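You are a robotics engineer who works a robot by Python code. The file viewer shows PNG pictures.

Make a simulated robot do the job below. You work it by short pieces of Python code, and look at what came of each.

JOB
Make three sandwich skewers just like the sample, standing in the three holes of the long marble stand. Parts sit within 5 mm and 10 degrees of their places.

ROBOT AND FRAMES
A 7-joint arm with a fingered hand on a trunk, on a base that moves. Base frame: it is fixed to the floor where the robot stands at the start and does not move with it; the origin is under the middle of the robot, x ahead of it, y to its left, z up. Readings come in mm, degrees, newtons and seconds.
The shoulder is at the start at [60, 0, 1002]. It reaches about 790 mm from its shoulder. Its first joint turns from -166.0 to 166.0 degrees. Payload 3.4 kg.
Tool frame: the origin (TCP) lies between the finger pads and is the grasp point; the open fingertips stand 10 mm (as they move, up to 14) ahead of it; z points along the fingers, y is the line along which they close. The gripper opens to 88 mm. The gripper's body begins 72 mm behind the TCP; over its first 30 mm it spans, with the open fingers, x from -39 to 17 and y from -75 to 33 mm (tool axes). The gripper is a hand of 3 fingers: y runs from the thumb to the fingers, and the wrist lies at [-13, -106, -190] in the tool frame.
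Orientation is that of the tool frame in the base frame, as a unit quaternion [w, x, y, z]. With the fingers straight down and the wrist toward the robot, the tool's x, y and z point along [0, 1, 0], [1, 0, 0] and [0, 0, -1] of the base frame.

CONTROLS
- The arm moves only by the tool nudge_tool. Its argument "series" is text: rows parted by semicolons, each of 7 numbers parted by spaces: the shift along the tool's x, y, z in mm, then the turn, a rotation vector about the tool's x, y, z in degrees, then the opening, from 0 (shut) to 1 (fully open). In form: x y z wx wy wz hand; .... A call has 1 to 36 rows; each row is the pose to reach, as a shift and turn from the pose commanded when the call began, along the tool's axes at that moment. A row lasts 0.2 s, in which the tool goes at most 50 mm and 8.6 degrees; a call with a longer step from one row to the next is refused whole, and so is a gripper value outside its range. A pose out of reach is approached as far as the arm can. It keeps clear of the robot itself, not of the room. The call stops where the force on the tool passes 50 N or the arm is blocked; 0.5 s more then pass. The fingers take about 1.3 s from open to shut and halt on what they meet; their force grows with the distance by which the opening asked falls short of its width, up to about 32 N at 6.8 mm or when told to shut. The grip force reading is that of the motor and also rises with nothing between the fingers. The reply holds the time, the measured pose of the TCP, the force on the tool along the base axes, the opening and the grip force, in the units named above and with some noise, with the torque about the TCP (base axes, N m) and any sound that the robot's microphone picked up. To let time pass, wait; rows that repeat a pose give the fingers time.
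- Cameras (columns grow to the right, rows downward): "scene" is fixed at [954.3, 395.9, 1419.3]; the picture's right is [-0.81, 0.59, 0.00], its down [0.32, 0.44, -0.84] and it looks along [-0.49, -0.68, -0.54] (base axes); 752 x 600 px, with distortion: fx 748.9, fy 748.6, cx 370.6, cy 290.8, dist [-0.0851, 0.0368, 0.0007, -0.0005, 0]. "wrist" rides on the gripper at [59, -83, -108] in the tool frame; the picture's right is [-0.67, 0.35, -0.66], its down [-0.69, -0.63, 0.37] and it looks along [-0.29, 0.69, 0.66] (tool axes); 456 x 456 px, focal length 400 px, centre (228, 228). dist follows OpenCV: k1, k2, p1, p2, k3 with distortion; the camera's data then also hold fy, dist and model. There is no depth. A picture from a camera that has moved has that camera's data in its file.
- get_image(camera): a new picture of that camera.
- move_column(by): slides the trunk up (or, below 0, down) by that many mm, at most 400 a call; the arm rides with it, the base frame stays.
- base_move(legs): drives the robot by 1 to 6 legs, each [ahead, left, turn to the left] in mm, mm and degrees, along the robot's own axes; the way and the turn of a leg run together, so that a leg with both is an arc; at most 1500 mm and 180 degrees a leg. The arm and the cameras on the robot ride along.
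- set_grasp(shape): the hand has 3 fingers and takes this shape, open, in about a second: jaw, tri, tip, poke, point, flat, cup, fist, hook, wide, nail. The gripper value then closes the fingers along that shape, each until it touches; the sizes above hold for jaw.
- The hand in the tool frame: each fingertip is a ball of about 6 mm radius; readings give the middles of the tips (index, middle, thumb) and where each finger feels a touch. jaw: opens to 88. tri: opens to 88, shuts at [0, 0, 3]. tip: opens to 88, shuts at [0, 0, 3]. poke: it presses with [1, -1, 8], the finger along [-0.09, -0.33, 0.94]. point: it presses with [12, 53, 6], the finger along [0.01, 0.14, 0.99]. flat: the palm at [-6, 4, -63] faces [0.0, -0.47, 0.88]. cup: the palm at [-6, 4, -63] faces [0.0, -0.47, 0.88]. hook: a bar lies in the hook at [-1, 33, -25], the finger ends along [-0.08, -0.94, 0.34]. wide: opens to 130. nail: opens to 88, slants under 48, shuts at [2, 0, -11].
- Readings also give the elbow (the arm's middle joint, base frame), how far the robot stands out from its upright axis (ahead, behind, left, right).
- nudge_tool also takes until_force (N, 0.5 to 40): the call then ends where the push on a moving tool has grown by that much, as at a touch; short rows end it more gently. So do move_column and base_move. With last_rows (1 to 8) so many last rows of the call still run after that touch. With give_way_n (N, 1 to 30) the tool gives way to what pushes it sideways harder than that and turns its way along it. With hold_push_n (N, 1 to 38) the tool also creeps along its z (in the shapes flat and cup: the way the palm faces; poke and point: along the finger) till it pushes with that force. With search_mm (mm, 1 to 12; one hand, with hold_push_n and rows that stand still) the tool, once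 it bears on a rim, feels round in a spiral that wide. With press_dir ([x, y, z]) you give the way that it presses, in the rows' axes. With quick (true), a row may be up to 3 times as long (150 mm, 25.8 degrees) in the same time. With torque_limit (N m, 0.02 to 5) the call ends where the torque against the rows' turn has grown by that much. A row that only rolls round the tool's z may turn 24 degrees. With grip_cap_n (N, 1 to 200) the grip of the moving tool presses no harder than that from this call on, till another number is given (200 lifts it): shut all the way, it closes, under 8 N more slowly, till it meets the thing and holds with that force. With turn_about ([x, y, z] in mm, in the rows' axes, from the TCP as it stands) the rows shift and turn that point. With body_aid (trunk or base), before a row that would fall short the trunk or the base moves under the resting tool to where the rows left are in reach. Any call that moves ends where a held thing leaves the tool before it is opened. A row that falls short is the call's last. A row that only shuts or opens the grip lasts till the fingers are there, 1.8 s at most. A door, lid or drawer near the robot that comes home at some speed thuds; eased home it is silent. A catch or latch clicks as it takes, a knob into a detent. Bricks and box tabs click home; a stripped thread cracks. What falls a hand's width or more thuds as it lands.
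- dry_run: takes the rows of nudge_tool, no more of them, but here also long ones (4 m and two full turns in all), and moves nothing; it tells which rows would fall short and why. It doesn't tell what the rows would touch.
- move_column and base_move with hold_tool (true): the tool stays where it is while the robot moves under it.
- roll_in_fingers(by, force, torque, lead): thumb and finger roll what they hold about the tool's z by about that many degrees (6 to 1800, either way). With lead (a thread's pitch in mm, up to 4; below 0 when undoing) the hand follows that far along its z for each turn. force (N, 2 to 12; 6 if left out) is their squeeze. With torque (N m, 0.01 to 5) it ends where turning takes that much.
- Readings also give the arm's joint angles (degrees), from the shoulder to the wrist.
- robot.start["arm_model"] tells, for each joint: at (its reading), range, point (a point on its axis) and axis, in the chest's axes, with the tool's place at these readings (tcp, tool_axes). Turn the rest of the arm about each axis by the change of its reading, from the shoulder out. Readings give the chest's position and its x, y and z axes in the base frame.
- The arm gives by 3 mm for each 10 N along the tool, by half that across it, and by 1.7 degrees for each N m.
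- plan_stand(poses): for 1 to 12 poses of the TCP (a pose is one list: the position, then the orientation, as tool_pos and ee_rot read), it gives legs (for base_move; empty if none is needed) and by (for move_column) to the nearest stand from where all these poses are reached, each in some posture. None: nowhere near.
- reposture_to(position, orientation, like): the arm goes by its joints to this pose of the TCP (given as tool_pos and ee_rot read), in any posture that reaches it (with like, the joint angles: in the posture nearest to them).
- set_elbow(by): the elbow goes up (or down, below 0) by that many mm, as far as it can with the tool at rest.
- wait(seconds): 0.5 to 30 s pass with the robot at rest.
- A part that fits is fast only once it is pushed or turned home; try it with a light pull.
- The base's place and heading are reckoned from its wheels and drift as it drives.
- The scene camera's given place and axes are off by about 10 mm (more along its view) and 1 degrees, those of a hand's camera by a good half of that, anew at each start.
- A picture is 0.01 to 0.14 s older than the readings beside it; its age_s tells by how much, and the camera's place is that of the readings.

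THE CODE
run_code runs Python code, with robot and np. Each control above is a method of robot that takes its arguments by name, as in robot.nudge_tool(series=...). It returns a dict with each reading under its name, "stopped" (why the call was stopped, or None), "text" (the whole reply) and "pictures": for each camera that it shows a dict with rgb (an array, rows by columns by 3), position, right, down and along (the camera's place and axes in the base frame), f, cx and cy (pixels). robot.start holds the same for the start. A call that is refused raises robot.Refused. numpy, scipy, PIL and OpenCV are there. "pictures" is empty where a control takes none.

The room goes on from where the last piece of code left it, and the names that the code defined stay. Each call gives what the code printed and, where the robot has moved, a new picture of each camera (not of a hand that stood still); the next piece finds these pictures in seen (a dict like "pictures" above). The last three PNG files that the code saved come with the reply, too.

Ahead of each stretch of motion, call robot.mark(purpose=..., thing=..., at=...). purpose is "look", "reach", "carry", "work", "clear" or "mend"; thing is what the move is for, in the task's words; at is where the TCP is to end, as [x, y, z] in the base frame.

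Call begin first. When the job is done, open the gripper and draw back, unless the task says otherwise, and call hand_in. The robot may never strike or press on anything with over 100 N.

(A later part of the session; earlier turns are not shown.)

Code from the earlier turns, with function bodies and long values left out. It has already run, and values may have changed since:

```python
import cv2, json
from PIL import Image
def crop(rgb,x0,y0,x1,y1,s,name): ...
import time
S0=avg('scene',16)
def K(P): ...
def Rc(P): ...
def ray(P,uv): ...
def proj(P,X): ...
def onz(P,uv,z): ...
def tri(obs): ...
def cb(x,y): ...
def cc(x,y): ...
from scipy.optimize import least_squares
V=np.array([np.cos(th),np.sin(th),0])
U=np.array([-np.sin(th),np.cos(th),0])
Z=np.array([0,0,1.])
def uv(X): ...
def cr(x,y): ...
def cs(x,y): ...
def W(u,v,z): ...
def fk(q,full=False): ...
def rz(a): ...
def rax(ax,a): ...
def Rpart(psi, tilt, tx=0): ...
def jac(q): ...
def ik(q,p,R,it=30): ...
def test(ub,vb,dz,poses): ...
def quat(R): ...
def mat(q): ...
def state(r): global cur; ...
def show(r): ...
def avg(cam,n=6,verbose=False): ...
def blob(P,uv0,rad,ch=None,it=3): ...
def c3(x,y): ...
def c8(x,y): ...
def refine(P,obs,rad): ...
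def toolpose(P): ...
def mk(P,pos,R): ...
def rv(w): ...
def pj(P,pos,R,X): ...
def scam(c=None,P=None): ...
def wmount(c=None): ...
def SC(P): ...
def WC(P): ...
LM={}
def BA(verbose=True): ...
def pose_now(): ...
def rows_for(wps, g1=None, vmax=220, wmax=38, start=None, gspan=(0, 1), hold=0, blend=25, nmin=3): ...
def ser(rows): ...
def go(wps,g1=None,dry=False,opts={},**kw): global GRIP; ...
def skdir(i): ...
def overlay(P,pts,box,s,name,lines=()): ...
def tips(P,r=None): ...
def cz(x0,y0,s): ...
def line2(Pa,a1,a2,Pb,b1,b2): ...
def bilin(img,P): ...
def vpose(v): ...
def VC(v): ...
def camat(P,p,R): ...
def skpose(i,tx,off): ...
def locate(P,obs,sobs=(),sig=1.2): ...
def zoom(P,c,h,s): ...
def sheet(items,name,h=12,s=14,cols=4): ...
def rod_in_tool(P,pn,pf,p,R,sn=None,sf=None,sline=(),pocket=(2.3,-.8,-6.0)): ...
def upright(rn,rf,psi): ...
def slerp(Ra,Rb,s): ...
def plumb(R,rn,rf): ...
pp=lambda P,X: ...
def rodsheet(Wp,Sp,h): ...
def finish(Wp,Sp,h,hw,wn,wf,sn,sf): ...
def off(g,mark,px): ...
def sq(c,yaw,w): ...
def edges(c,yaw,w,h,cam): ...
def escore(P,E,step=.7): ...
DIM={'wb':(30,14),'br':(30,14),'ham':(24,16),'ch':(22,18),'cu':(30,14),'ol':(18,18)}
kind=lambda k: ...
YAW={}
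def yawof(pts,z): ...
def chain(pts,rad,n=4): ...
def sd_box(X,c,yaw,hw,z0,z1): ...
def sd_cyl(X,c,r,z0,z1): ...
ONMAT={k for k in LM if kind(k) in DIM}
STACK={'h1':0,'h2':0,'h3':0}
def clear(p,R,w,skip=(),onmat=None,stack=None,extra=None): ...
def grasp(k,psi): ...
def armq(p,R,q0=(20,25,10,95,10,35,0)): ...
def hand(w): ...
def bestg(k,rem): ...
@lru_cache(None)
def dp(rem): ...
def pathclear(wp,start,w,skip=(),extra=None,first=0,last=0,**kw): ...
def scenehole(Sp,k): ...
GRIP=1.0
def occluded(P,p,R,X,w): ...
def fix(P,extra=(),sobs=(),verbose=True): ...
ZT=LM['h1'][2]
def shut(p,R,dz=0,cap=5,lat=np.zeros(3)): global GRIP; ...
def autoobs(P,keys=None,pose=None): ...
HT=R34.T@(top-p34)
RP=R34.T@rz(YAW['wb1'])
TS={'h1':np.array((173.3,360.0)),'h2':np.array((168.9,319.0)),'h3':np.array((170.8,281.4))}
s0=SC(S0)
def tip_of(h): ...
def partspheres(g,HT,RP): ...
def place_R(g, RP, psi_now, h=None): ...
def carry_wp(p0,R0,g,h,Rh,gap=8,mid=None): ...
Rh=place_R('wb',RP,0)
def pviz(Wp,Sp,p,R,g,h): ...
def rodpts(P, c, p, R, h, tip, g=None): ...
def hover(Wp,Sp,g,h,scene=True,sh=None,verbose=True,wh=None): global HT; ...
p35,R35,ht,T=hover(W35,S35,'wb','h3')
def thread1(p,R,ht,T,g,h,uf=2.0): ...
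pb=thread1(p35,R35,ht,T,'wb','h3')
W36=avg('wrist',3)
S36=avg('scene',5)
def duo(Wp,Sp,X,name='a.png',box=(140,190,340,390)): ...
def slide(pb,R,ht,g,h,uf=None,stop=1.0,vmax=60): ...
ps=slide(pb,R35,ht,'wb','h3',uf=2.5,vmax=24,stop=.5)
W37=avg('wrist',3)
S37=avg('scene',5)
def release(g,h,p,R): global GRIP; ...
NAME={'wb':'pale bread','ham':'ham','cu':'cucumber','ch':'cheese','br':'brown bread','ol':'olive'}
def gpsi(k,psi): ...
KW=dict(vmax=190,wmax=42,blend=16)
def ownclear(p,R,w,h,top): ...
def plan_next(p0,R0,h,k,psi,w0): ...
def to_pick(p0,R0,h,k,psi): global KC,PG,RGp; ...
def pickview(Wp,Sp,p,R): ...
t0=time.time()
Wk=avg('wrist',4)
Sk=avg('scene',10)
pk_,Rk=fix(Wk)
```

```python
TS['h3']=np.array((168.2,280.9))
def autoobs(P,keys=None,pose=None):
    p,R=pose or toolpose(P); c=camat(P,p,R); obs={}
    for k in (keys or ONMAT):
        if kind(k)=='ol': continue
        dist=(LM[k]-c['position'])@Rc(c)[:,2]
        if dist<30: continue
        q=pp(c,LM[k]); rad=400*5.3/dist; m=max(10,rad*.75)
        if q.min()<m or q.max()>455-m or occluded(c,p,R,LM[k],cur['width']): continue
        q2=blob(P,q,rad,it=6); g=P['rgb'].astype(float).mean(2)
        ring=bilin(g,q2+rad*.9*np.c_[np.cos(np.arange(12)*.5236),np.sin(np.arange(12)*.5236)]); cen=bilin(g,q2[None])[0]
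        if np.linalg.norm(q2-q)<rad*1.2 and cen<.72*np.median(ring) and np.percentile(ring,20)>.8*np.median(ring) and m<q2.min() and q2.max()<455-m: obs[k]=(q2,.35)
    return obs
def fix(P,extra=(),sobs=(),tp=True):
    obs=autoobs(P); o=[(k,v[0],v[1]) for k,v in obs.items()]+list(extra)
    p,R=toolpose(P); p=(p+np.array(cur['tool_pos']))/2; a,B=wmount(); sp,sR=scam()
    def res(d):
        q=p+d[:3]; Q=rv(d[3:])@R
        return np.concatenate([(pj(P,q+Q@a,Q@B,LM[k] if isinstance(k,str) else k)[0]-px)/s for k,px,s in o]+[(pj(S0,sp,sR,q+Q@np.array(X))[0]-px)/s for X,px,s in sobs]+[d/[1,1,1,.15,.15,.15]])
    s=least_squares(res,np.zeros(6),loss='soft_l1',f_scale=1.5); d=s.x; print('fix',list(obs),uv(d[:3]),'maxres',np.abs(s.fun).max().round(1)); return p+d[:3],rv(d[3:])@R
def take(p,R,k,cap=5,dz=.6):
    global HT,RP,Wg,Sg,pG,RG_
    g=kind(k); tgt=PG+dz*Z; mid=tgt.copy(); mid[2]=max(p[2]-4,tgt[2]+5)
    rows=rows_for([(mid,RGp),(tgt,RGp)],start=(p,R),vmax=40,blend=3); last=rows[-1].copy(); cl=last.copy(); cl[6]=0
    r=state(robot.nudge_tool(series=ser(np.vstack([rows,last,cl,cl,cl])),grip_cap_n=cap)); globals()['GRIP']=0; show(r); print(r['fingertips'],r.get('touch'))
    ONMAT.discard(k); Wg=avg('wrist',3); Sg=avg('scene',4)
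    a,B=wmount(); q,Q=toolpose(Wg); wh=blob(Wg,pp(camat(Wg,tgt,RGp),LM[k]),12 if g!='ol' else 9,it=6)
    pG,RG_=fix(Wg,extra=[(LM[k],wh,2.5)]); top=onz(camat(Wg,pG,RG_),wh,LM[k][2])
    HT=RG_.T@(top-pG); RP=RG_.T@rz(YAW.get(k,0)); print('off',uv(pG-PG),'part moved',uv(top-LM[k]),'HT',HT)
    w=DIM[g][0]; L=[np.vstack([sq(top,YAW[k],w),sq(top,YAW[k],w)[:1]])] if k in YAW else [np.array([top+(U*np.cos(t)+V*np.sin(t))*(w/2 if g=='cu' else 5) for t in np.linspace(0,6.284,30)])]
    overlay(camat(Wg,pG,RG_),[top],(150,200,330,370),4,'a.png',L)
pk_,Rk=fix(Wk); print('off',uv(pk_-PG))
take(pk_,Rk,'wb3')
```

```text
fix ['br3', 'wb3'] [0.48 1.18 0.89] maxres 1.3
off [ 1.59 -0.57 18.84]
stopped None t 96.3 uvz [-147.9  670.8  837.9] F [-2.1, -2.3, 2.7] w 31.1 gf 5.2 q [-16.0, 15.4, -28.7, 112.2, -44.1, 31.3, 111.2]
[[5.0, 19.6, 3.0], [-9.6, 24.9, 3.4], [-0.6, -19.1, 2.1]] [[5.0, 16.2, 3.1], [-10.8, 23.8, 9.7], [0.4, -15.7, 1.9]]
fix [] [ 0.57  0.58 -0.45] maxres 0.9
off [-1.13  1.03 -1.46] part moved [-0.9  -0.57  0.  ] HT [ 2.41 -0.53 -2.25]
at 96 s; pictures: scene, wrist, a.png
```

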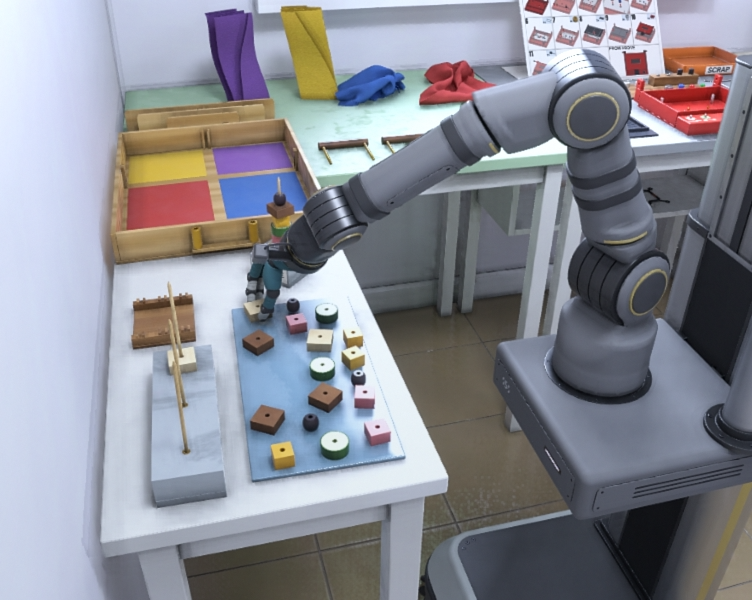

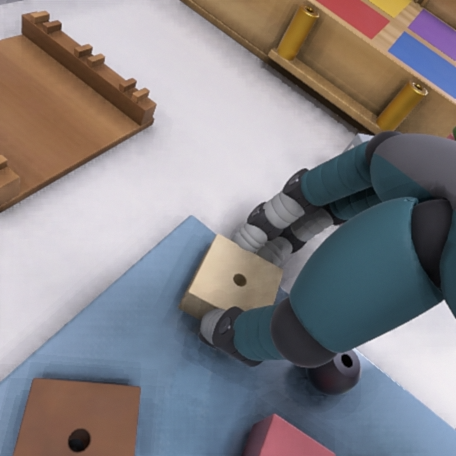

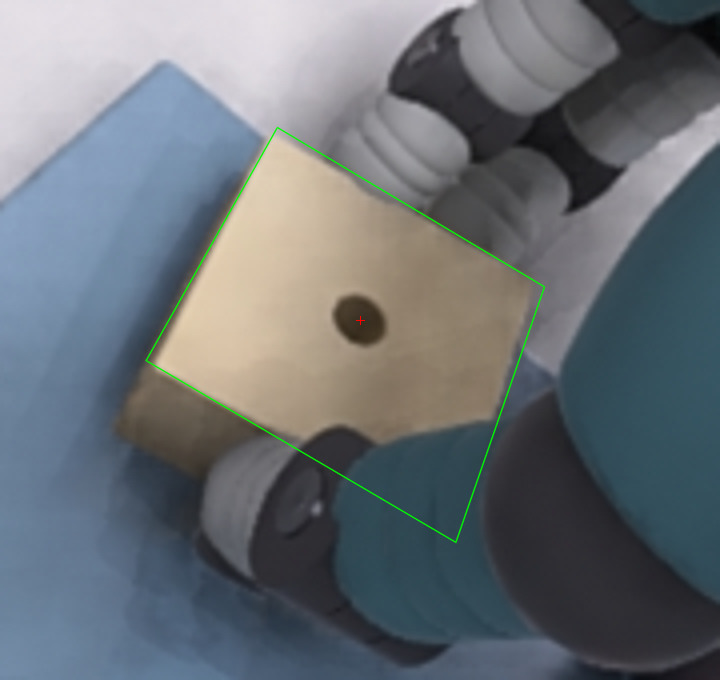

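```python
def carry(g,h,psi,gap=8,mid=None):
    global Rh,Wh,Sh
    Rh=place_R(g,RP,psi); best=None
    for mid in([np.zeros(3),-25*V,-25*V+15*Z,-50*V+15*Z] if mid is None else [mid]):
        wp=carry_wp(pG,RG_,g,h,Rh,gap,mid)
        pc=pathclear(wp,(pG,RG_),DIM[g][0],extra=partspheres(g,HT,RP),**KW); m=min(a-(0 if i>=len(pc)-3 else 6) for i,(a,b) in enumerate(pc) if i>0)
        if not best or m>best[0]+2: best=(m,wp,pc)
        if m>4: break
    m,wp,pc=best; print(pc); assert m>2
    t=robot.dry_run(series=ser(rows_for(wp,start=(pG,RG_),**KW)))['text']; assert 'every row is in reach' in t,t
    robot.mark(purpose='carry',thing=NAME[g],at=list(LM[h]+(STACK[h]+DIM[g][1])*Z-Rh@HT))
    r=go(wp,start=(pG,RG_),hold=1,**KW); print(r['fingertips'],r.get('touch'),'chest',r['chest position'])
    Wh=avg('wrist',4); Sh=avg('scene',8)
carry('wb','h2',-90)
q,Q=toolpose(Wh); pviz(Wh,Sh,q,Q,'wb','h2')
```

```text
[(19.6, 'ham3'), (25.9, 'ol3'), (42.7, 'br3'), (66.4, 'br3'), (79.0, 'h3'), (60.9, 'h3'), (42.7, 'h3'), (29.1, 'h3'), (23.6, 'h2'), (12.5, 'h2'), (8.0, 'h2'), (7.8, 'h2')]
stopped None t 100.0 uvz [  69.6  774.4 1000.1] F [-0.2, -0.3, 1.1] w 30.1 gf 4.7 q [-23.8, 49.2, -16.9, 27.8, -28.2, 95.0, 105.8]
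   err [ 0.8 -0.6  1.6] [-0.08  0.14  0.15] n 13
[[5.0, 19.6, 3.0], [-8.3, 21.6, 2.8], [-0.8, -21.5, 2.0]] [[4.9, 15.8, 2.9], None, [0.2, -15.6, 1.6]] chest [143.7, -55.5, 921.5]
at 100 s; pictures: scene, wrist, a.png, b.png
```

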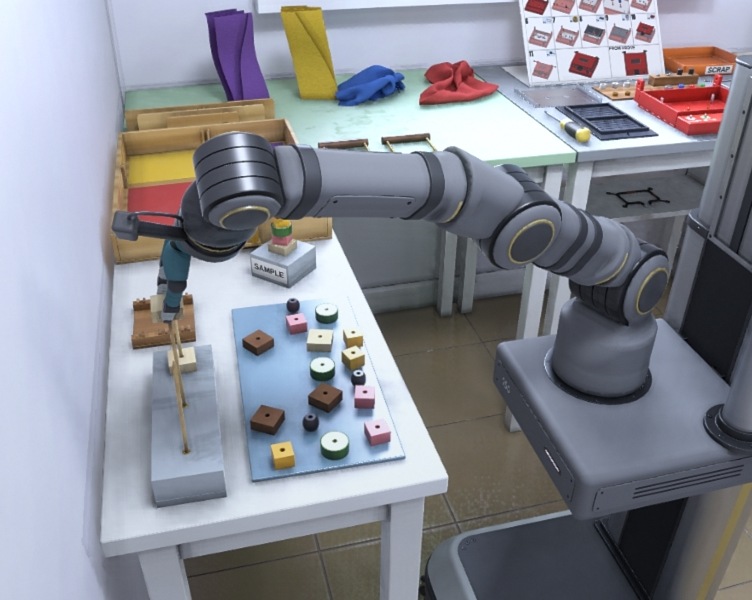

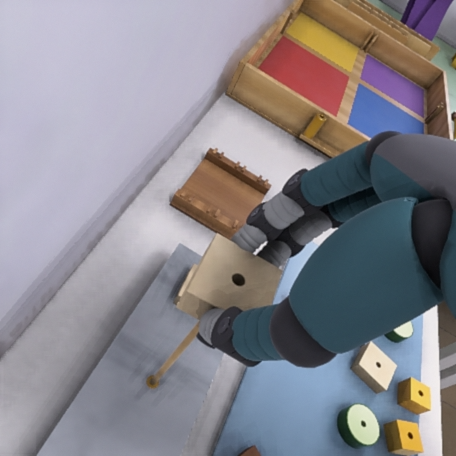

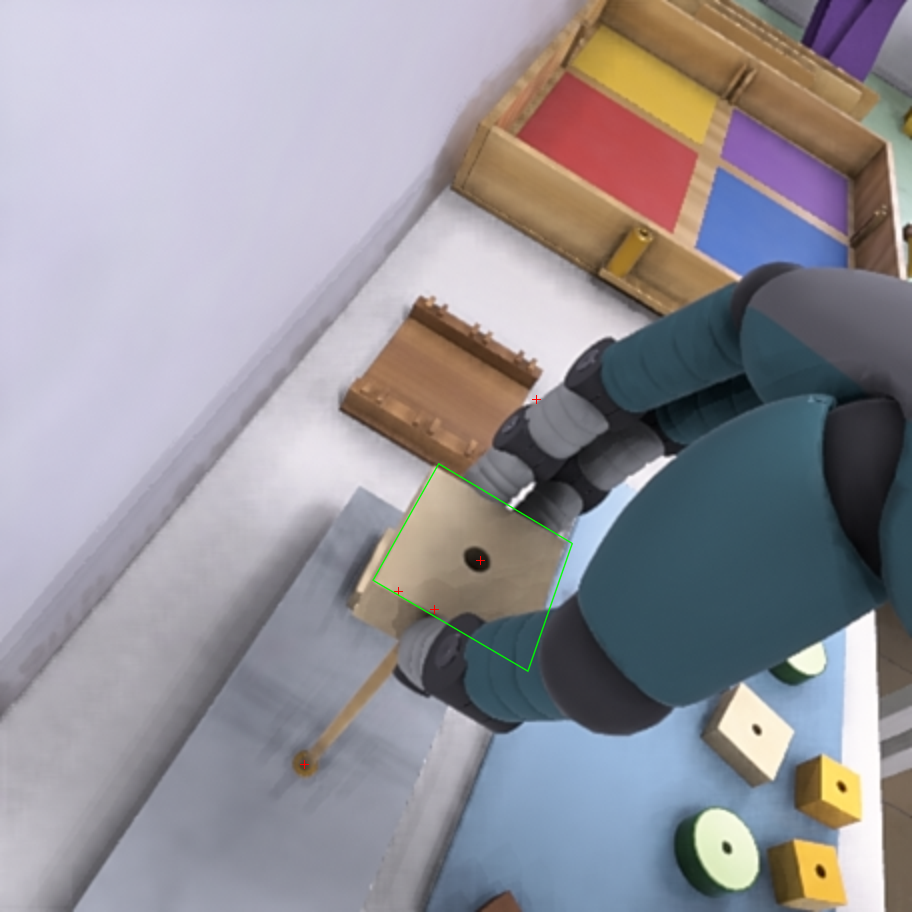

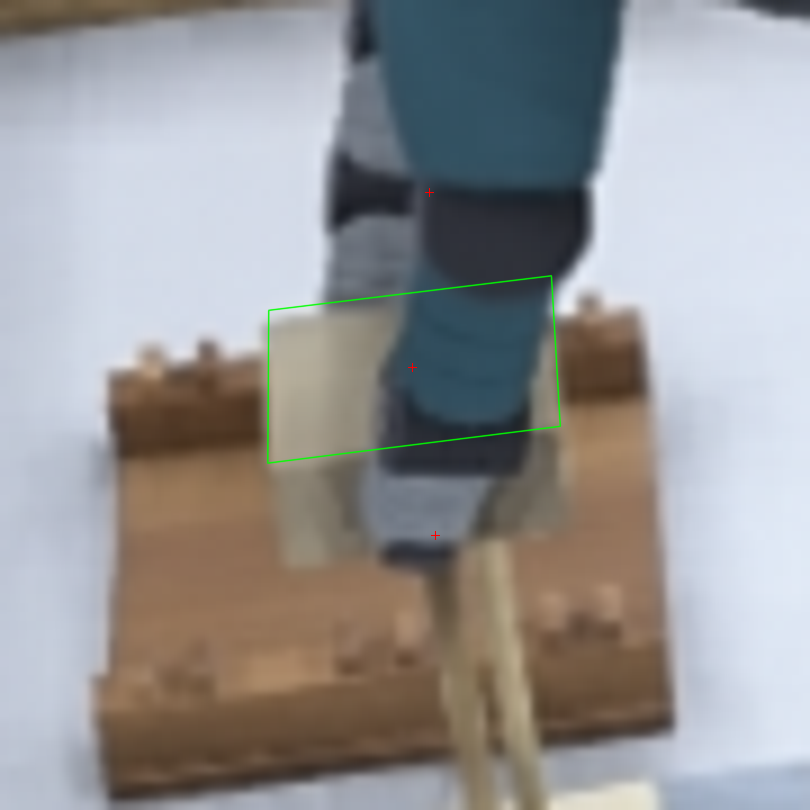

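```python
def model_edges(g,camp):
    # edge samples in the part's frame (origin: top of hole), for a camera at camp (part frame): point, direction
    w,h=DIM[g]; out=[]
    if g=='cu' or g=='ol':
        if g=='ol': return out
        r=DIM['cu'][0]/2; ch=camp*[1,1,0]; ch=ch/np.linalg.norm(ch)
        for t in np.linspace(0,6.283,32,endpoint=False):
            n=U*np.cos(t)+V*np.sin(t); d=np.cross(Z,n); k=n@ch
            if k<-.1: out.append((n*r,d))
            if k>.25: out.append((n*r-h*Z,d))
        for sgn in(-1,1):
            for z in(.3,.5,.7): out.append((sgn*np.cross(Z,ch)*r-h*z*Z,Z))
        return out
    for A,B,t in edges(np.zeros(3),0,w,h,camp):
        L=np.linalg.norm(B-A)
        for s in np.linspace(.12,.88,7 if t!='vert' else 3): out.append((A+(B-A)*s,(B-A)/L))
    return out
def edge_obs(P,c,p,R,ht,rp,g,rng):
    T=p+R@ht; Rw=R@rp; H=hand(max(cur['width'],DIM[g][0]-3)); H=H[:-6] if 'dist' not in P else H; C=p+H[:,:3]@R.T; f=P['rgb'].astype(np.float32); obs=[]
    for X,d in model_edges(g,Rw.T@(c['position']-T)):
        Xw=T+Rw@X; v=Xw-c['position']; L=np.linalg.norm(v); v=v/L; t=(C-c['position'])@v
        if np.any((np.linalg.norm(C-c['position']-t[:,None]*v,axis=1)<H[:,3]+2.5)&(t>40)&(t<L+1)): continue
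        q=pp(c,Xw); tt=pp(c,Xw+Rw@d)-q
        if np.linalg.norm(tt)<.15: continue
        tt/=np.linalg.norm(tt); n=np.array([-tt[1],tt[0]]); s=np.arange(-rng-.75,rng+.76,.25)
        pr=np.mean([bilin(f,q+k*tt+s[:,None]*n) for k in(-1,0,1)],0); gr=np.linalg.norm(pr[6:]-pr[:-6],axis=1); s=s[3:-3]
        i=int(np.argmax(gr*(1-.35*(s/rng)**2)))
        while 0<i<len(gr)-1 and max(gr[i-1],gr[i+1])>gr[i]: i+=1 if gr[i+1]>gr[i-1] else -1
        if 0<i<len(gr)-1 and gr[i]>14:
            o=.25*.5*(gr[i-1]-gr[i+1])/(gr[i-1]-2*gr[i]+gr[i+1]); obs.append((X,q+n*(s[i]+o),n))
    return obs
def ringobs(P,c,h):
    f=P['rgb'].astype(np.float32); Y=(f[...,0]-f[...,2])/(f.mean(2)+20); th_=np.linspace(0,6.283,28,endpoint=False); D=np.outer(np.cos(th_),U)+np.outer(np.sin(th_),V)
    q=pp(c,LM[h])
    if q.min()<14 or q.max()>442: return None
    up=pp(c,LM[h]+5*Z)-q; up/=np.linalg.norm(up); E=pj(c,c['position'],Rc(c),LM[h]+4.5*D)-q; E=E[(E@up)/np.linalg.norm(E,axis=1)<.6]; N=E/np.linalg.norm(E,axis=1)[:,None]
    sc=lambda o:(bilin(Y,q+o+E-N*1.1)-bilin(Y,q+o+E+N*1.1)).mean()
    o=max(((a,b) for a in np.arange(-6,6.1,1) for b in np.arange(-6,6.1,1)),key=lambda o:sc(np.array(o))); o=np.array(o)
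    o=max((o+(a,b) for a in np.arange(-1,1.1,.2) for b in np.arange(-1,1.1,.2)),key=sc)
    return q+o if sc(o)>.2 else None
def hover(Wp,Sp,g,h,sh='auto',wh=None,extra=(),sx=()):
    p,R=toolpose(Wp); p=(p+np.array(cur['tool_pos']))/2; a,B=wmount(); sp,sR=scam(); c=camat(Wp,p,R); sc=SC(Sp); hs=list(TS)
    T0={x:tip_of(x) for x in TS}; L={x:rodpts(Wp,c,p,R,x,T0[x],g) for x in TS}
    lm=[(LM[k],v[0],.45) for k,v in autoobs(Wp,pose=(p,R)).items()]+list(extra)
    for k in hs:
        if STACK[k]==0 and not occluded(c,p,R,LM[k],cur['width']):
            o=ringobs(Wp,c,k)
            if o is not None: lm.append((LM[k],o,.5))
    wh=blob(Wp,pj(Wp,a,B,HT)[0],12 if g!='ol' else 9,it=6) if wh is None else np.array(wh)
    if isinstance(sh,str): sh=None if occluded(sc,p,R,p+R@HT,cur['width']-2) else blob(Sp,pp(s0,p+R@HT),3.8,it=6)
    def un(x): return p+x[:3],rv(x[3:6])@R,HT+x[6:9],rv(x[18:21])@RP
    x=np.zeros(21); EW=ES=[]
    for rng in(None,4,2.5,1.5):
        q,Q,t,rp=un(x)
        if rng: EW=edge_obs(Wp,camat(Wp,q,Q),q,Q,t,rp,g,rng); ES=edge_obs(Sp,sc,q,Q,t,rp,g,min(rng,2.5))
        def res(x):
            q,Q,t,rp=un(x); o=[x[:3]/1.1,x[3:6]/.15,x[6:9]/1.2,x[18:21]/2.5,(pj(Wp,a,B,t)[0]-wh)/.35]
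            if sh is not None: o.append((pj(S0,sp,sR,q+Q@t)[0]-sh)/.25)
            for X,px,s in sx: o.append((pj(S0,sp,sR,q+Q@(t+rp@np.array(X,float)))[0]-px)/s)
            for X,px,s in lm: o.append((pj(Wp,q+Q@a,Q@B,X)[0]-px)/s)
            if EW: o.append(((pj(Wp,a,B,t+np.array([e[0] for e in EW])@rp.T)-[e[1] for e in EW])*[e[2] for e in EW]).sum(1)/.6)
            if ES: o.append(((pj(S0,sp,sR,q+(t+np.array([e[0] for e in ES])@rp.T)@Q.T)-[e[1] for e in ES])*[e[2] for e in ES]).sum(1)/.7)
            for i,k in enumerate(hs):
                T=T0[k]+x[9+3*i:12+3*i]; o+=[(pj(S0,sp,sR,T)[0]-TS[k])/np.array([.25,.4])/TSW[k],[x[11+3*i]/.3,(np.linalg.norm((T-LM[k])[:2])-3.4)/1.2]]; pts,tp=L[k]
                e=pj(Wp,q+Q@a,Q@B,np.array([LM[k]+(T-LM[k])*[.1,.1,0],T]))
                if len(pts):
                    d=(e[1]-e[0])/np.linalg.norm(e[1]-e[0]); o.append(((pts-e[0])@np.array([-d[1],d[0]]))/(.35*np.sqrt(len(pts))))
                if tp is not None: o.append((e[1]-tp)/.9)
            return np.concatenate(o)
        s=least_squares(res,x,loss='cauchy' if rng else 'soft_l1',f_scale=1.5); x=s.x
    q,Q,ht,rp=un(x); i=hs.index(h); T=T0[h]+x[9+3*i:12+3*i]; up=Q@rp@Z; bot=q+Q@ht-up*DIM[g][1]
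    Cv=np.linalg.inv(s.jac.T@s.jac); J=np.zeros((3,21)); J[:,:3]=np.eye(3); J[:,6:9]=Q; J[:,9+3*i:12+3*i]=-np.eye(3); M=np.array([U,V,Z]); sd=np.sqrt(np.diag(M@J@Cv@J.T@M.T))
    yw=Q@rp@V
    print('rods',{k:(len(v[0]),v[1] is not None) for k,v in L.items()},'lm',len(lm),'edges',len(EW),len(ES),'scene hole',sh is not None,'n>2sig',int((np.abs(s.fun)>2).sum()),'dpose',uv(x[:3]),'dHT',x[6:9],'dR',x[18:21])
    print('bottom hole - tip',uv(bot-T),'sd',sd,'lean',uv(T-LM[h])[:2],'tilt',np.degrees(uv(up)[:2]),'yaw',np.degrees(np.arctan2(yw@U,yw@V)).round(1)%90)
    c=camat(Wp,q,Q); Tt=q+Q@ht; w,hh=DIM[g]
    def wire(cam):
        if g in('cu','ol'): return [np.array([Tt+Q@rp@((U*np.cos(t)+V*np.sin(t))*rr-z*Z) for t in np.linspace(0,6.284,30)]) for rr,z in([(w/2,0)] if g=='cu' else [(4.5,0)])]
        return [np.array([Tt+Q@rp@e[0],Tt+Q@rp@e[1]]) for e in edges(np.zeros(3),0,w,hh,(Q@rp).T@(cam['position']-Tt))]
    pts=[Tt]+[T0[k]+x[9+3*j:12+3*j] for j,k in enumerate(hs)]
    im=overlay(c,pts+[l[0] for l in lm],(0,0,456,456),2,None,wire(c))
    for z in [z for k in hs for z in L[k][0]]+[e[1] for e in EW]: cv2.circle(im,tuple(int(round(v*2+.5)) for v in z),1,(0,0,255),-1)
    u_=pp(s0,Tt); x0,y0=int(u_[0])-30,int(u_[1])-30; im2=overlay(sc,pts,(x0,y0,x0+60,y0+76),12,None,wire(sc))
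    for e in ES: cv2.circle(im2,tuple(int(round(v)) for v in (e[1]-[x0-.5,y0-.5])*12-.5),2,(0,0,255),-1)
    Image.fromarray(np.hstack([im,im2])).save('a.png')
    global HV; HV=dict(p=q,R=Q,ht=ht,rp=rp,T=T,g=g,h=h,sd=sd,e=bot-T,up=up)
TSW={h:1. for h in TS}
hover(Wh,Sh,'wb','h2')
```

```text
rods {'h1': (0, False), 'h2': (13, False), 'h3': (0, False)} lm 4 edges 34 25 scene hole False n>2sig 3 dpose [0.5  0.62 0.97] dHT [0.06 0.6  1.14] dR [ 1.48 -0.83 -0.16]
bottom hole - tip [ 1.1  -0.04  9.  ] sd [0.94 0.28 0.63] lean [3.29 0.23] tilt [-1.17  1.04] yaw 1.2
at 100 s; pictures: a.png
```

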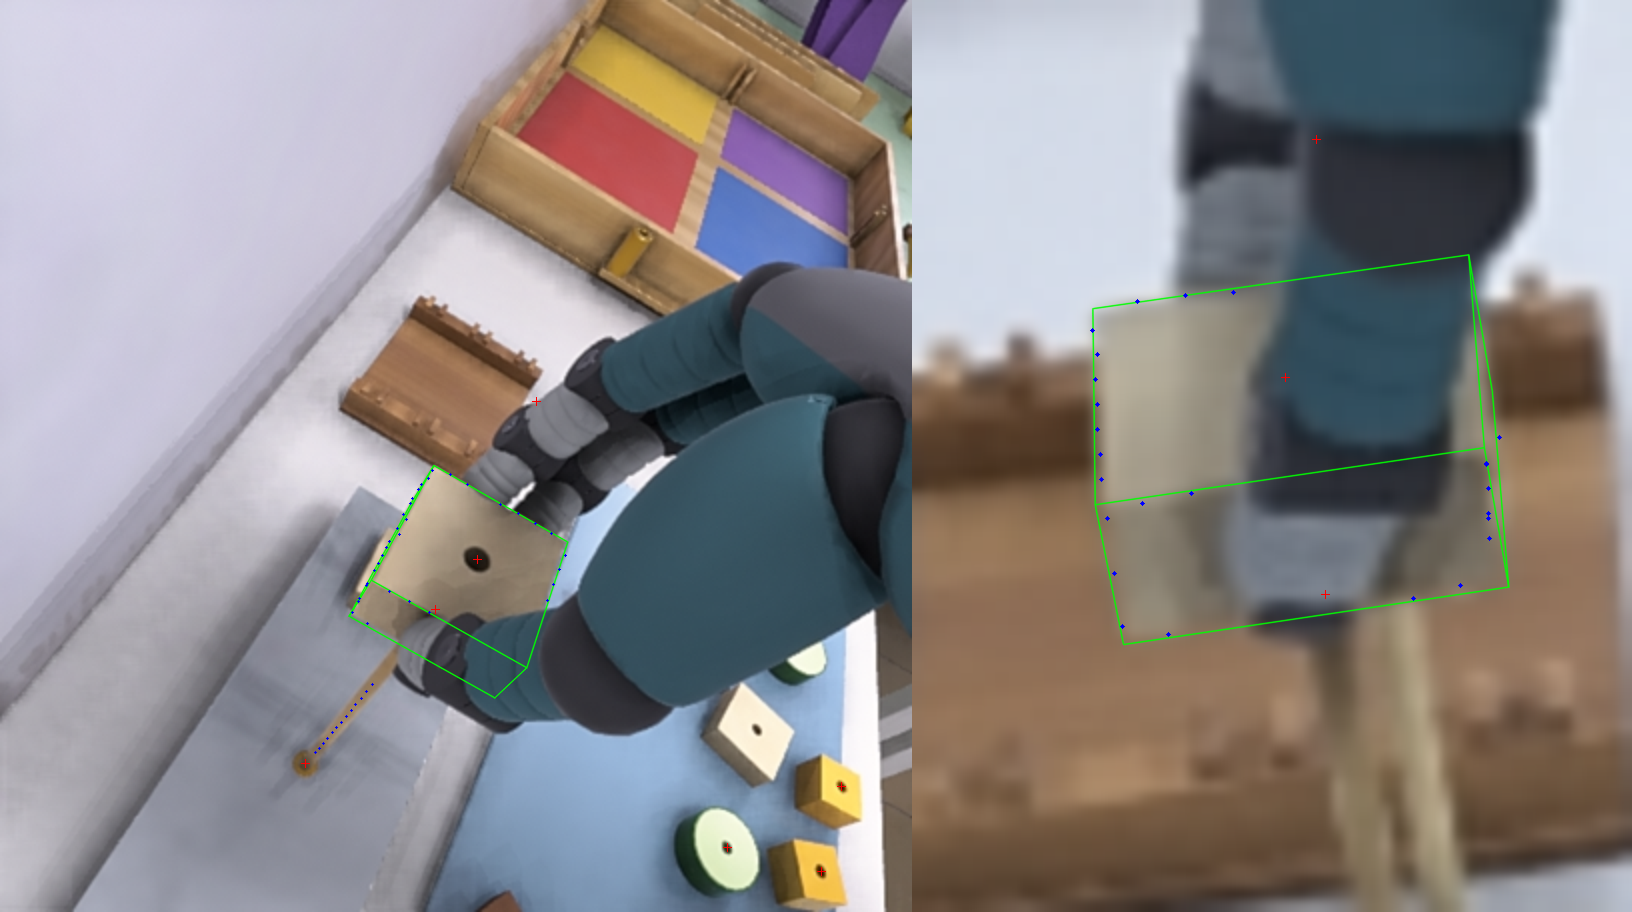

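```python
def ringobs(P,c,h):
    f=P['rgb'].astype(np.float32); Y=(f[...,0]-f[...,2])/(f.mean(2)+20); th_=np.linspace(0,6.283,28,endpoint=False); D=np.outer(np.cos(th_),U)+np.outer(np.sin(th_),V)
    q=pp(c,LM[h])
    if q.min()<14 or q.max()>442: return None
    up=pp(c,LM[h]+5*Z)-q; up/=np.linalg.norm(up); E=pj(c,c['position'],Rc(c),LM[h]+4.5*D)-q; E=E[(E@up)/np.linalg.norm(E,axis=1)<.6]; N=E/np.linalg.norm(E,axis=1)[:,None]
    sc=lambda o:(bilin(Y,q+o+E-N*1.1)-bilin(Y,q+o+E+N*1.1)).mean()
    o=max(((a,b) for a in np.arange(-6,6.1,1) for b in np.arange(-6,6.1,1)),key=lambda o:sc(np.array(o))); o=np.array(o)
    o=max((o+(a,b) for a in np.arange(-1,1.1,.2) for b in np.arange(-1,1.1,.2)),key=sc); print('ring',h,o,round(float(sc(o)),2))
    return q+o if sc(o)>.12 else None
q,Q=toolpose(Wh); print(occluded(camat(Wh,q,Q),q,Q,LM['h2'],cur['width']))
hover(Wh,Sh,'wb','h2')
def thread(uf=2.0,level=True,adj=np.zeros(3)):
    global PB,RB_
    p,R,ht,rp,T,g,h=[HV[k] for k in('p','R','ht','rp','T','g','h')]; hh=DIM[g][1]
    lean=(T-LM[h])*[1,1,0]; R1=R
    if level:
        up=R@rp@Z; w=np.cross(up,Z); ang=np.degrees(np.arcsin(np.linalg.norm(w)))
        if ang>1.5: R1=rv(w/np.linalg.norm(w)*(ang-.7))@R
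    bt=ht-rp@Z*hh; aim=T-.12*lean+adj
    a=aim+2.5*Z-R1@bt; b=aim-(hh+7)*Z-.15*lean-R1@bt
    r=go([(a,R1),(b,R1)],start=(p,R),vmax=24,wmax=12,blend=1,opts=dict(until_force=uf)); print(r['fingertips'],r.get('touch')); PB,RB_=b,R1
    return r['stopped'] is None
```

```text
False
ring h2 [ 0.8 -0.4] 0.46
rods {'h1': (0, False), 'h2': (13, False), 'h3': (0, False)} lm 4 edges 34 25 scene hole False n>2sig 3 dpose [0.5  0.62 0.97] dHT [0.06 0.6  1.14] dR [ 1.48 -0.83 -0.16]
bottom hole - tip [ 1.1  -0.04  9.  ] sd [0.94 0.28 0.63] lean [3.29 0.23] tilt [-1.17  1.04] yaw 1.2
at 100 s; pictures: a.png
```

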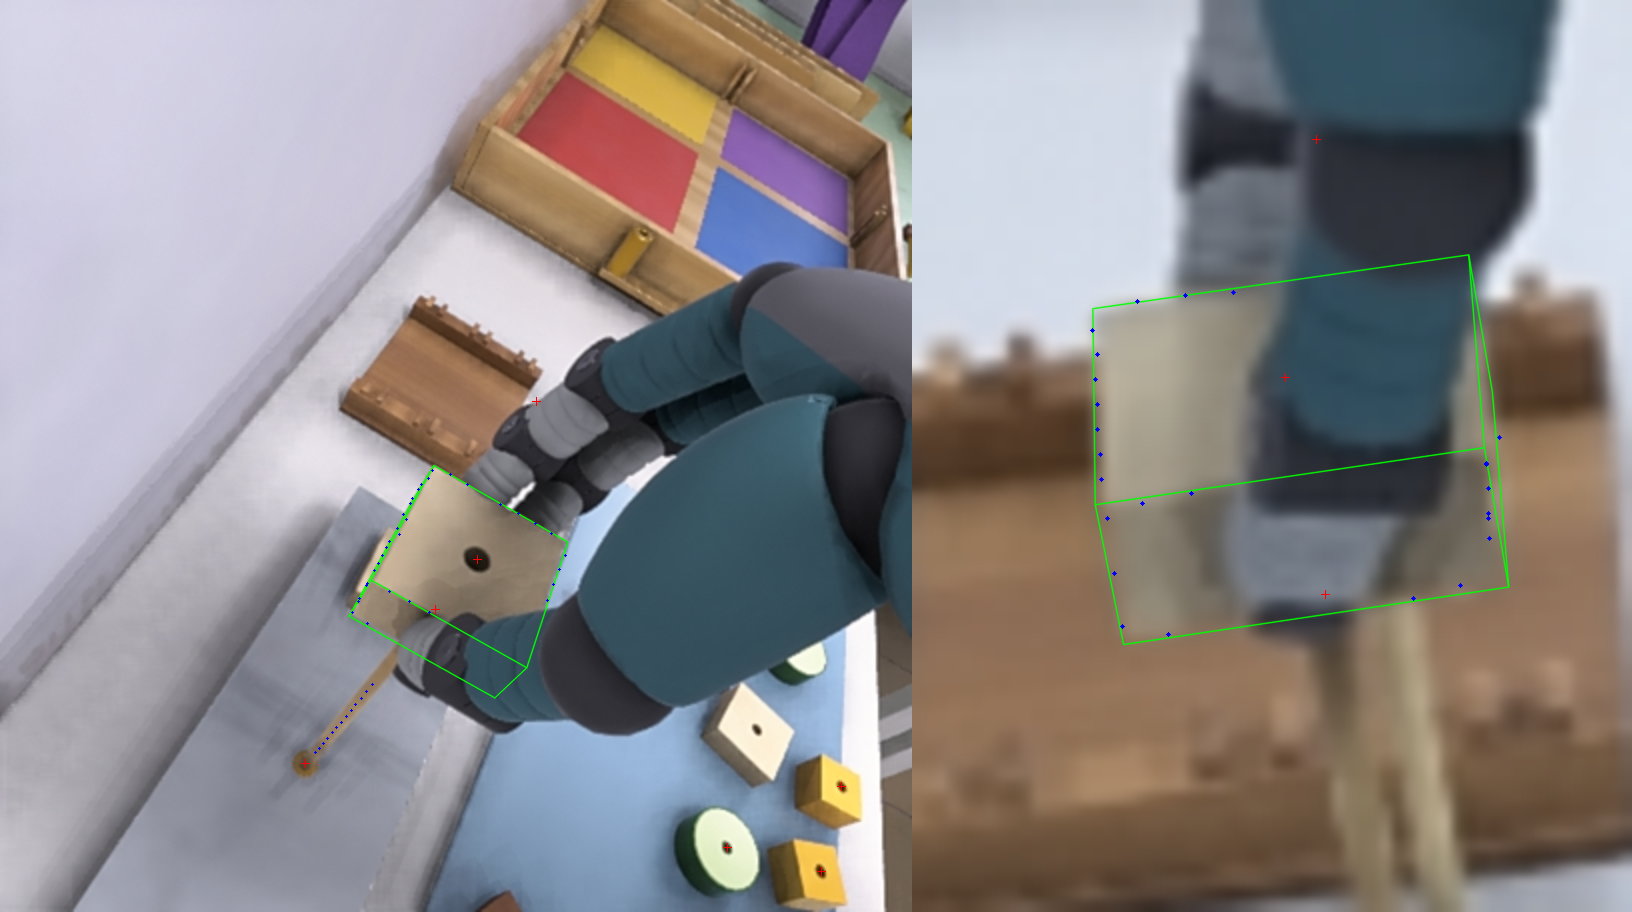

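```python
ok=thread()
Wt=avg('wrist',3); St=avg('scene',4); duo(Wt,St,PB)
```

```text
stopped stopped in row 5: the force on the tool changed by as much as was asked; the commanded pose now lies on the row's line, as far along as the tool got t 101.4 uvz [ 67.1 774.  991.6] F [-0.6, 0.0, 0.5] w 30.4 gf 5.3 q [-25.2, 45.7, -17.4, 36.1, -28.7, 90.7, 108.4]
   err [-0.4 -0.9 20. ] [ 0.47 -0.13 -0.17] n 9
[[5.0, 19.6, 3.0], [-8.3, 21.6, 2.8], [-1.1, -20.8, 2.2]] [[4.8, 15.7, 2.8], [-8.8, 17.1, 3.3], [-1.1, -16.2, 2.2]]
at 102 s; pictures: scene, wrist, a.png
```

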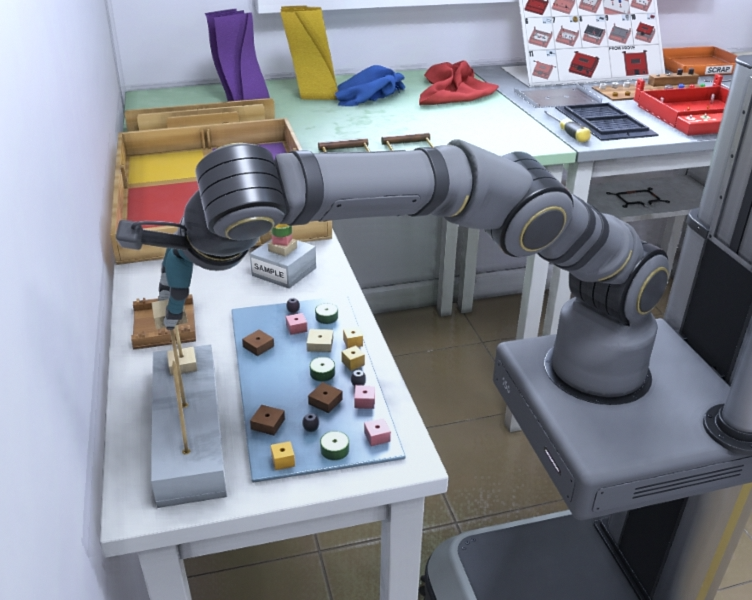

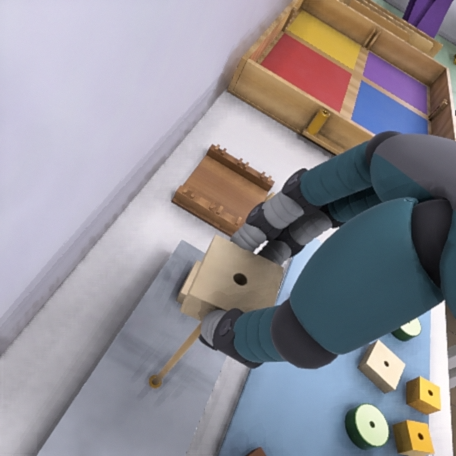

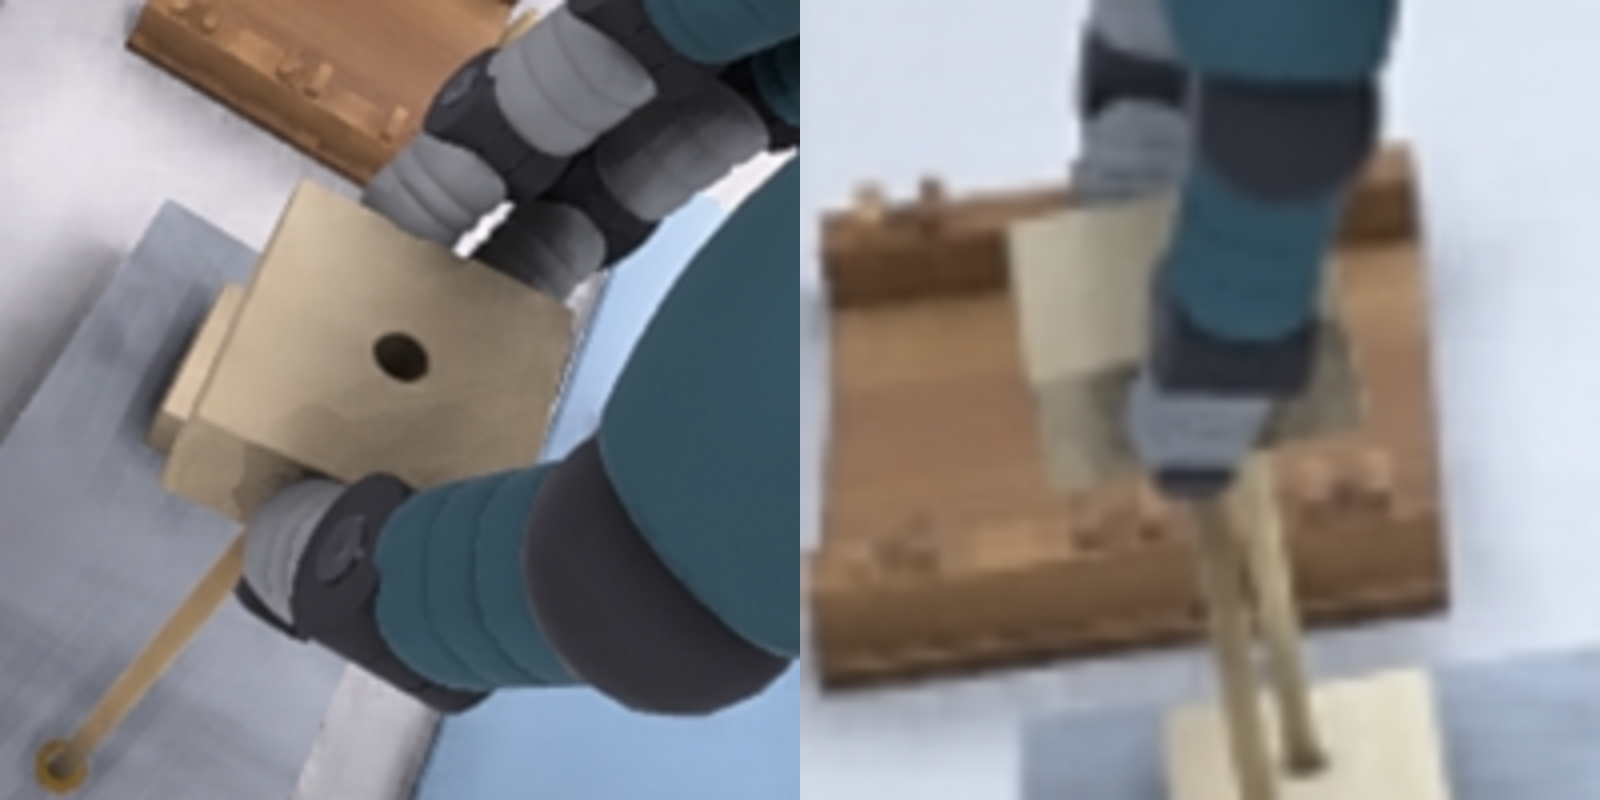

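```python
HT,RP=HV['ht'],HV['rp']; HV0=dict(HV)
Wt=avg('wrist',5); St=avg('scene',10)
hover(Wt,St,'wb','h2'); HT,RP=HV['ht'],HV['rp']; hover(Wt,St,'wb','h2')
```

```text
ring h2 [ 1.2 -0. ] 0.45
rods {'h1': (0, False), 'h2': (11, False), 'h3': (0, False)} lm 4 edges 32 27 scene hole False n>2sig 2 dpose [0.2  0.84 0.72] dHT [ 0.05 -0.13 -1.01] dR [ 2.44 -3.32 -2.33]
bottom hole - tip [-0.92 -1.28  0.75] sd [0.99 0.34 0.65] lean [3.48 0.09] tilt [-2.32  3.99] yaw 4.2
ring h2 [ 1.2 -0. ] 0.45
rods {'h1': (0, False), 'h2': (11, False), 'h3': (0, False)} lm 4 edges 31 26 scene hole False n>2sig 2 dpose [0.2  0.79 0.55] dHT [ 0.17 -0.32 -0.4 ] dR [ 0.22 -0.03  0.09]
bottom hole - tip [-0.57 -1.27  1.  ] sd [0.98 0.38 0.64] lean [3.52 0.04] tilt [-2.54  4.03] yaw 4.2
at 102 s; pictures: a.png
```

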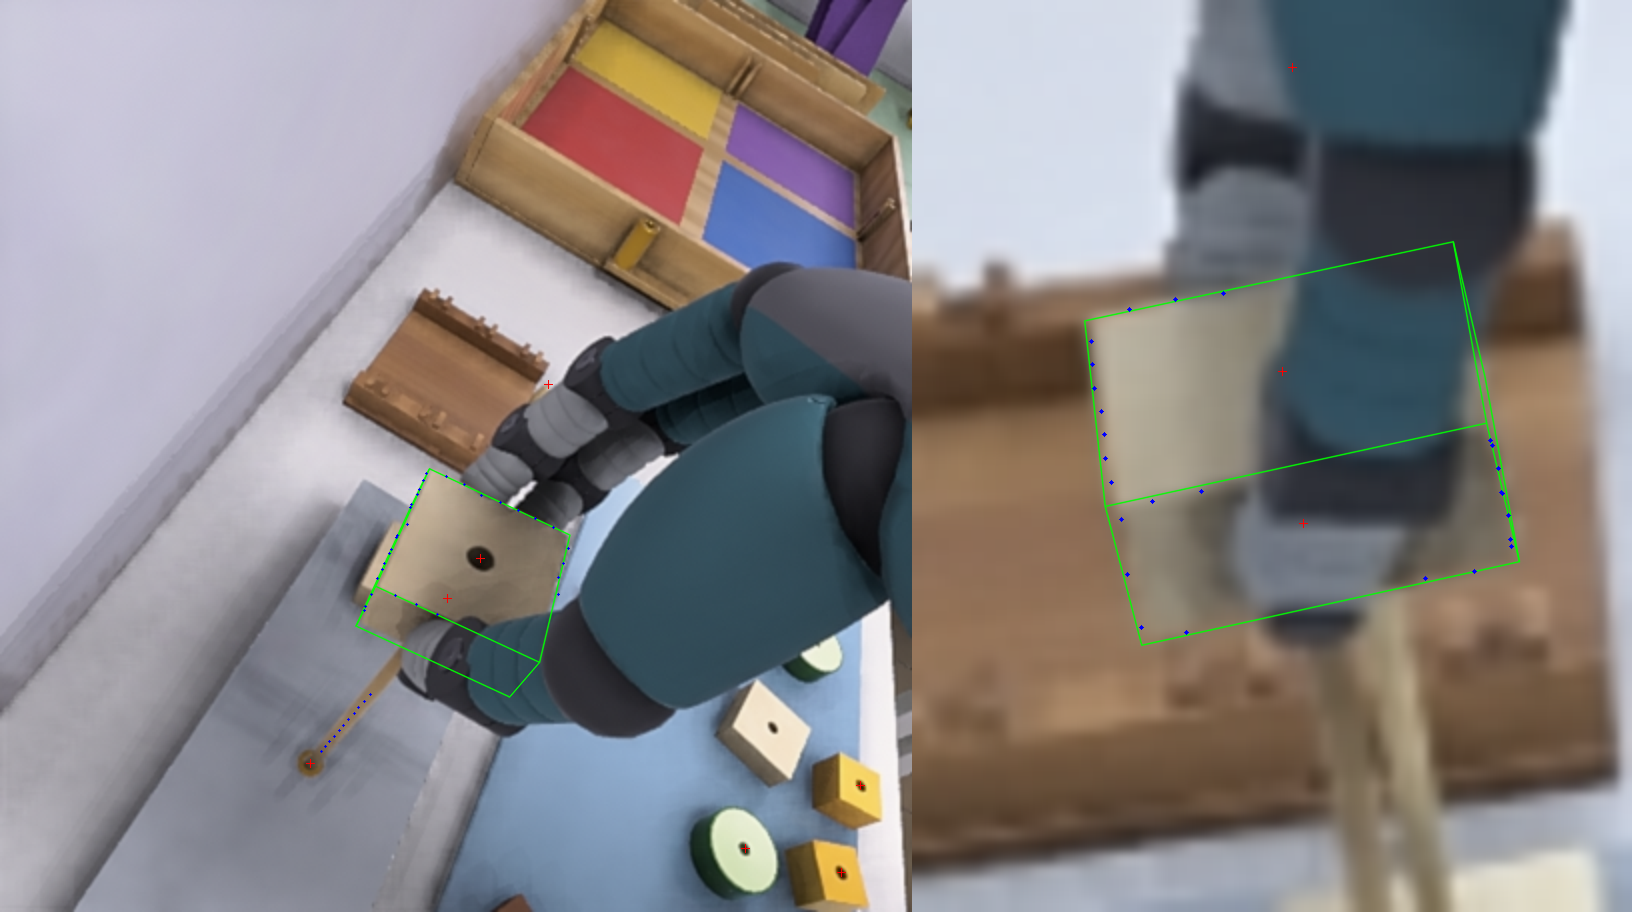

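```python
print(HV['ht'])
robot.mark(purpose='mend',thing='pale bread',at=list(HV['p']-20*Z))
def thread(uf=2.0,adj=np.zeros(3),lift=0):
    global PB,RB_
    p,R,ht,rp,T,g,h=[HV[k] for k in('p','R','ht','rp','T','g','h')]; hh=DIM[g][1]
    lean=(T-LM[h])*[1,1,0]; R1=R
    up=R@rp@Z; w=np.cross(up,Z); ang=np.degrees(np.arcsin(np.linalg.norm(w)))
    if ang>1.8: R1=rv(w/np.linalg.norm(w)*(ang-.7))@R
    bt=ht-rp@Z*hh; aim=T-.04*lean+adj
    a=aim+(2.5+lift)*Z-R1@bt; b=aim-(hh+7)*Z-.15*lean-R1@bt
    r=go([(a,R1),(a-(6+lift)*Z,R1),(b,R1)],start=(p,R),vmax=24,wmax=12,blend=1,opts=dict(until_force=uf)); print(r['fingertips'],r.get('touch')); PB,RB_=b,R1
    return r['stopped'] is None
ok=thread(adj=1.2*U,lift=1.0)
Wt=avg('wrist',3); St=avg('scene',4); duo(Wt,St,PB)
```

```text
[ 2.69 -0.38 -2.52]
stopped None t 103.8 uvz [ 69.2 776.1 968.9] F [-0.4, 0.6, -0.8] w 31.1 gf 5.1 q [-29.6, 41.3, -19.5, 50.1, -32.4, 82.0, 116.0]
   err [ 0.2  1.1 -2.1] [-0.34  0.39  0.01] n 10
[[5.0, 19.6, 3.0], [-8.3, 21.4, 1.8], [-0.5, -21.2, 2.4]] [[4.7, 16.9, 2.9], [-9.1, 16.0, 1.6], [1.8, -15.9, 1.1]]
at 104 s; pictures: scene, wrist, a.png
```

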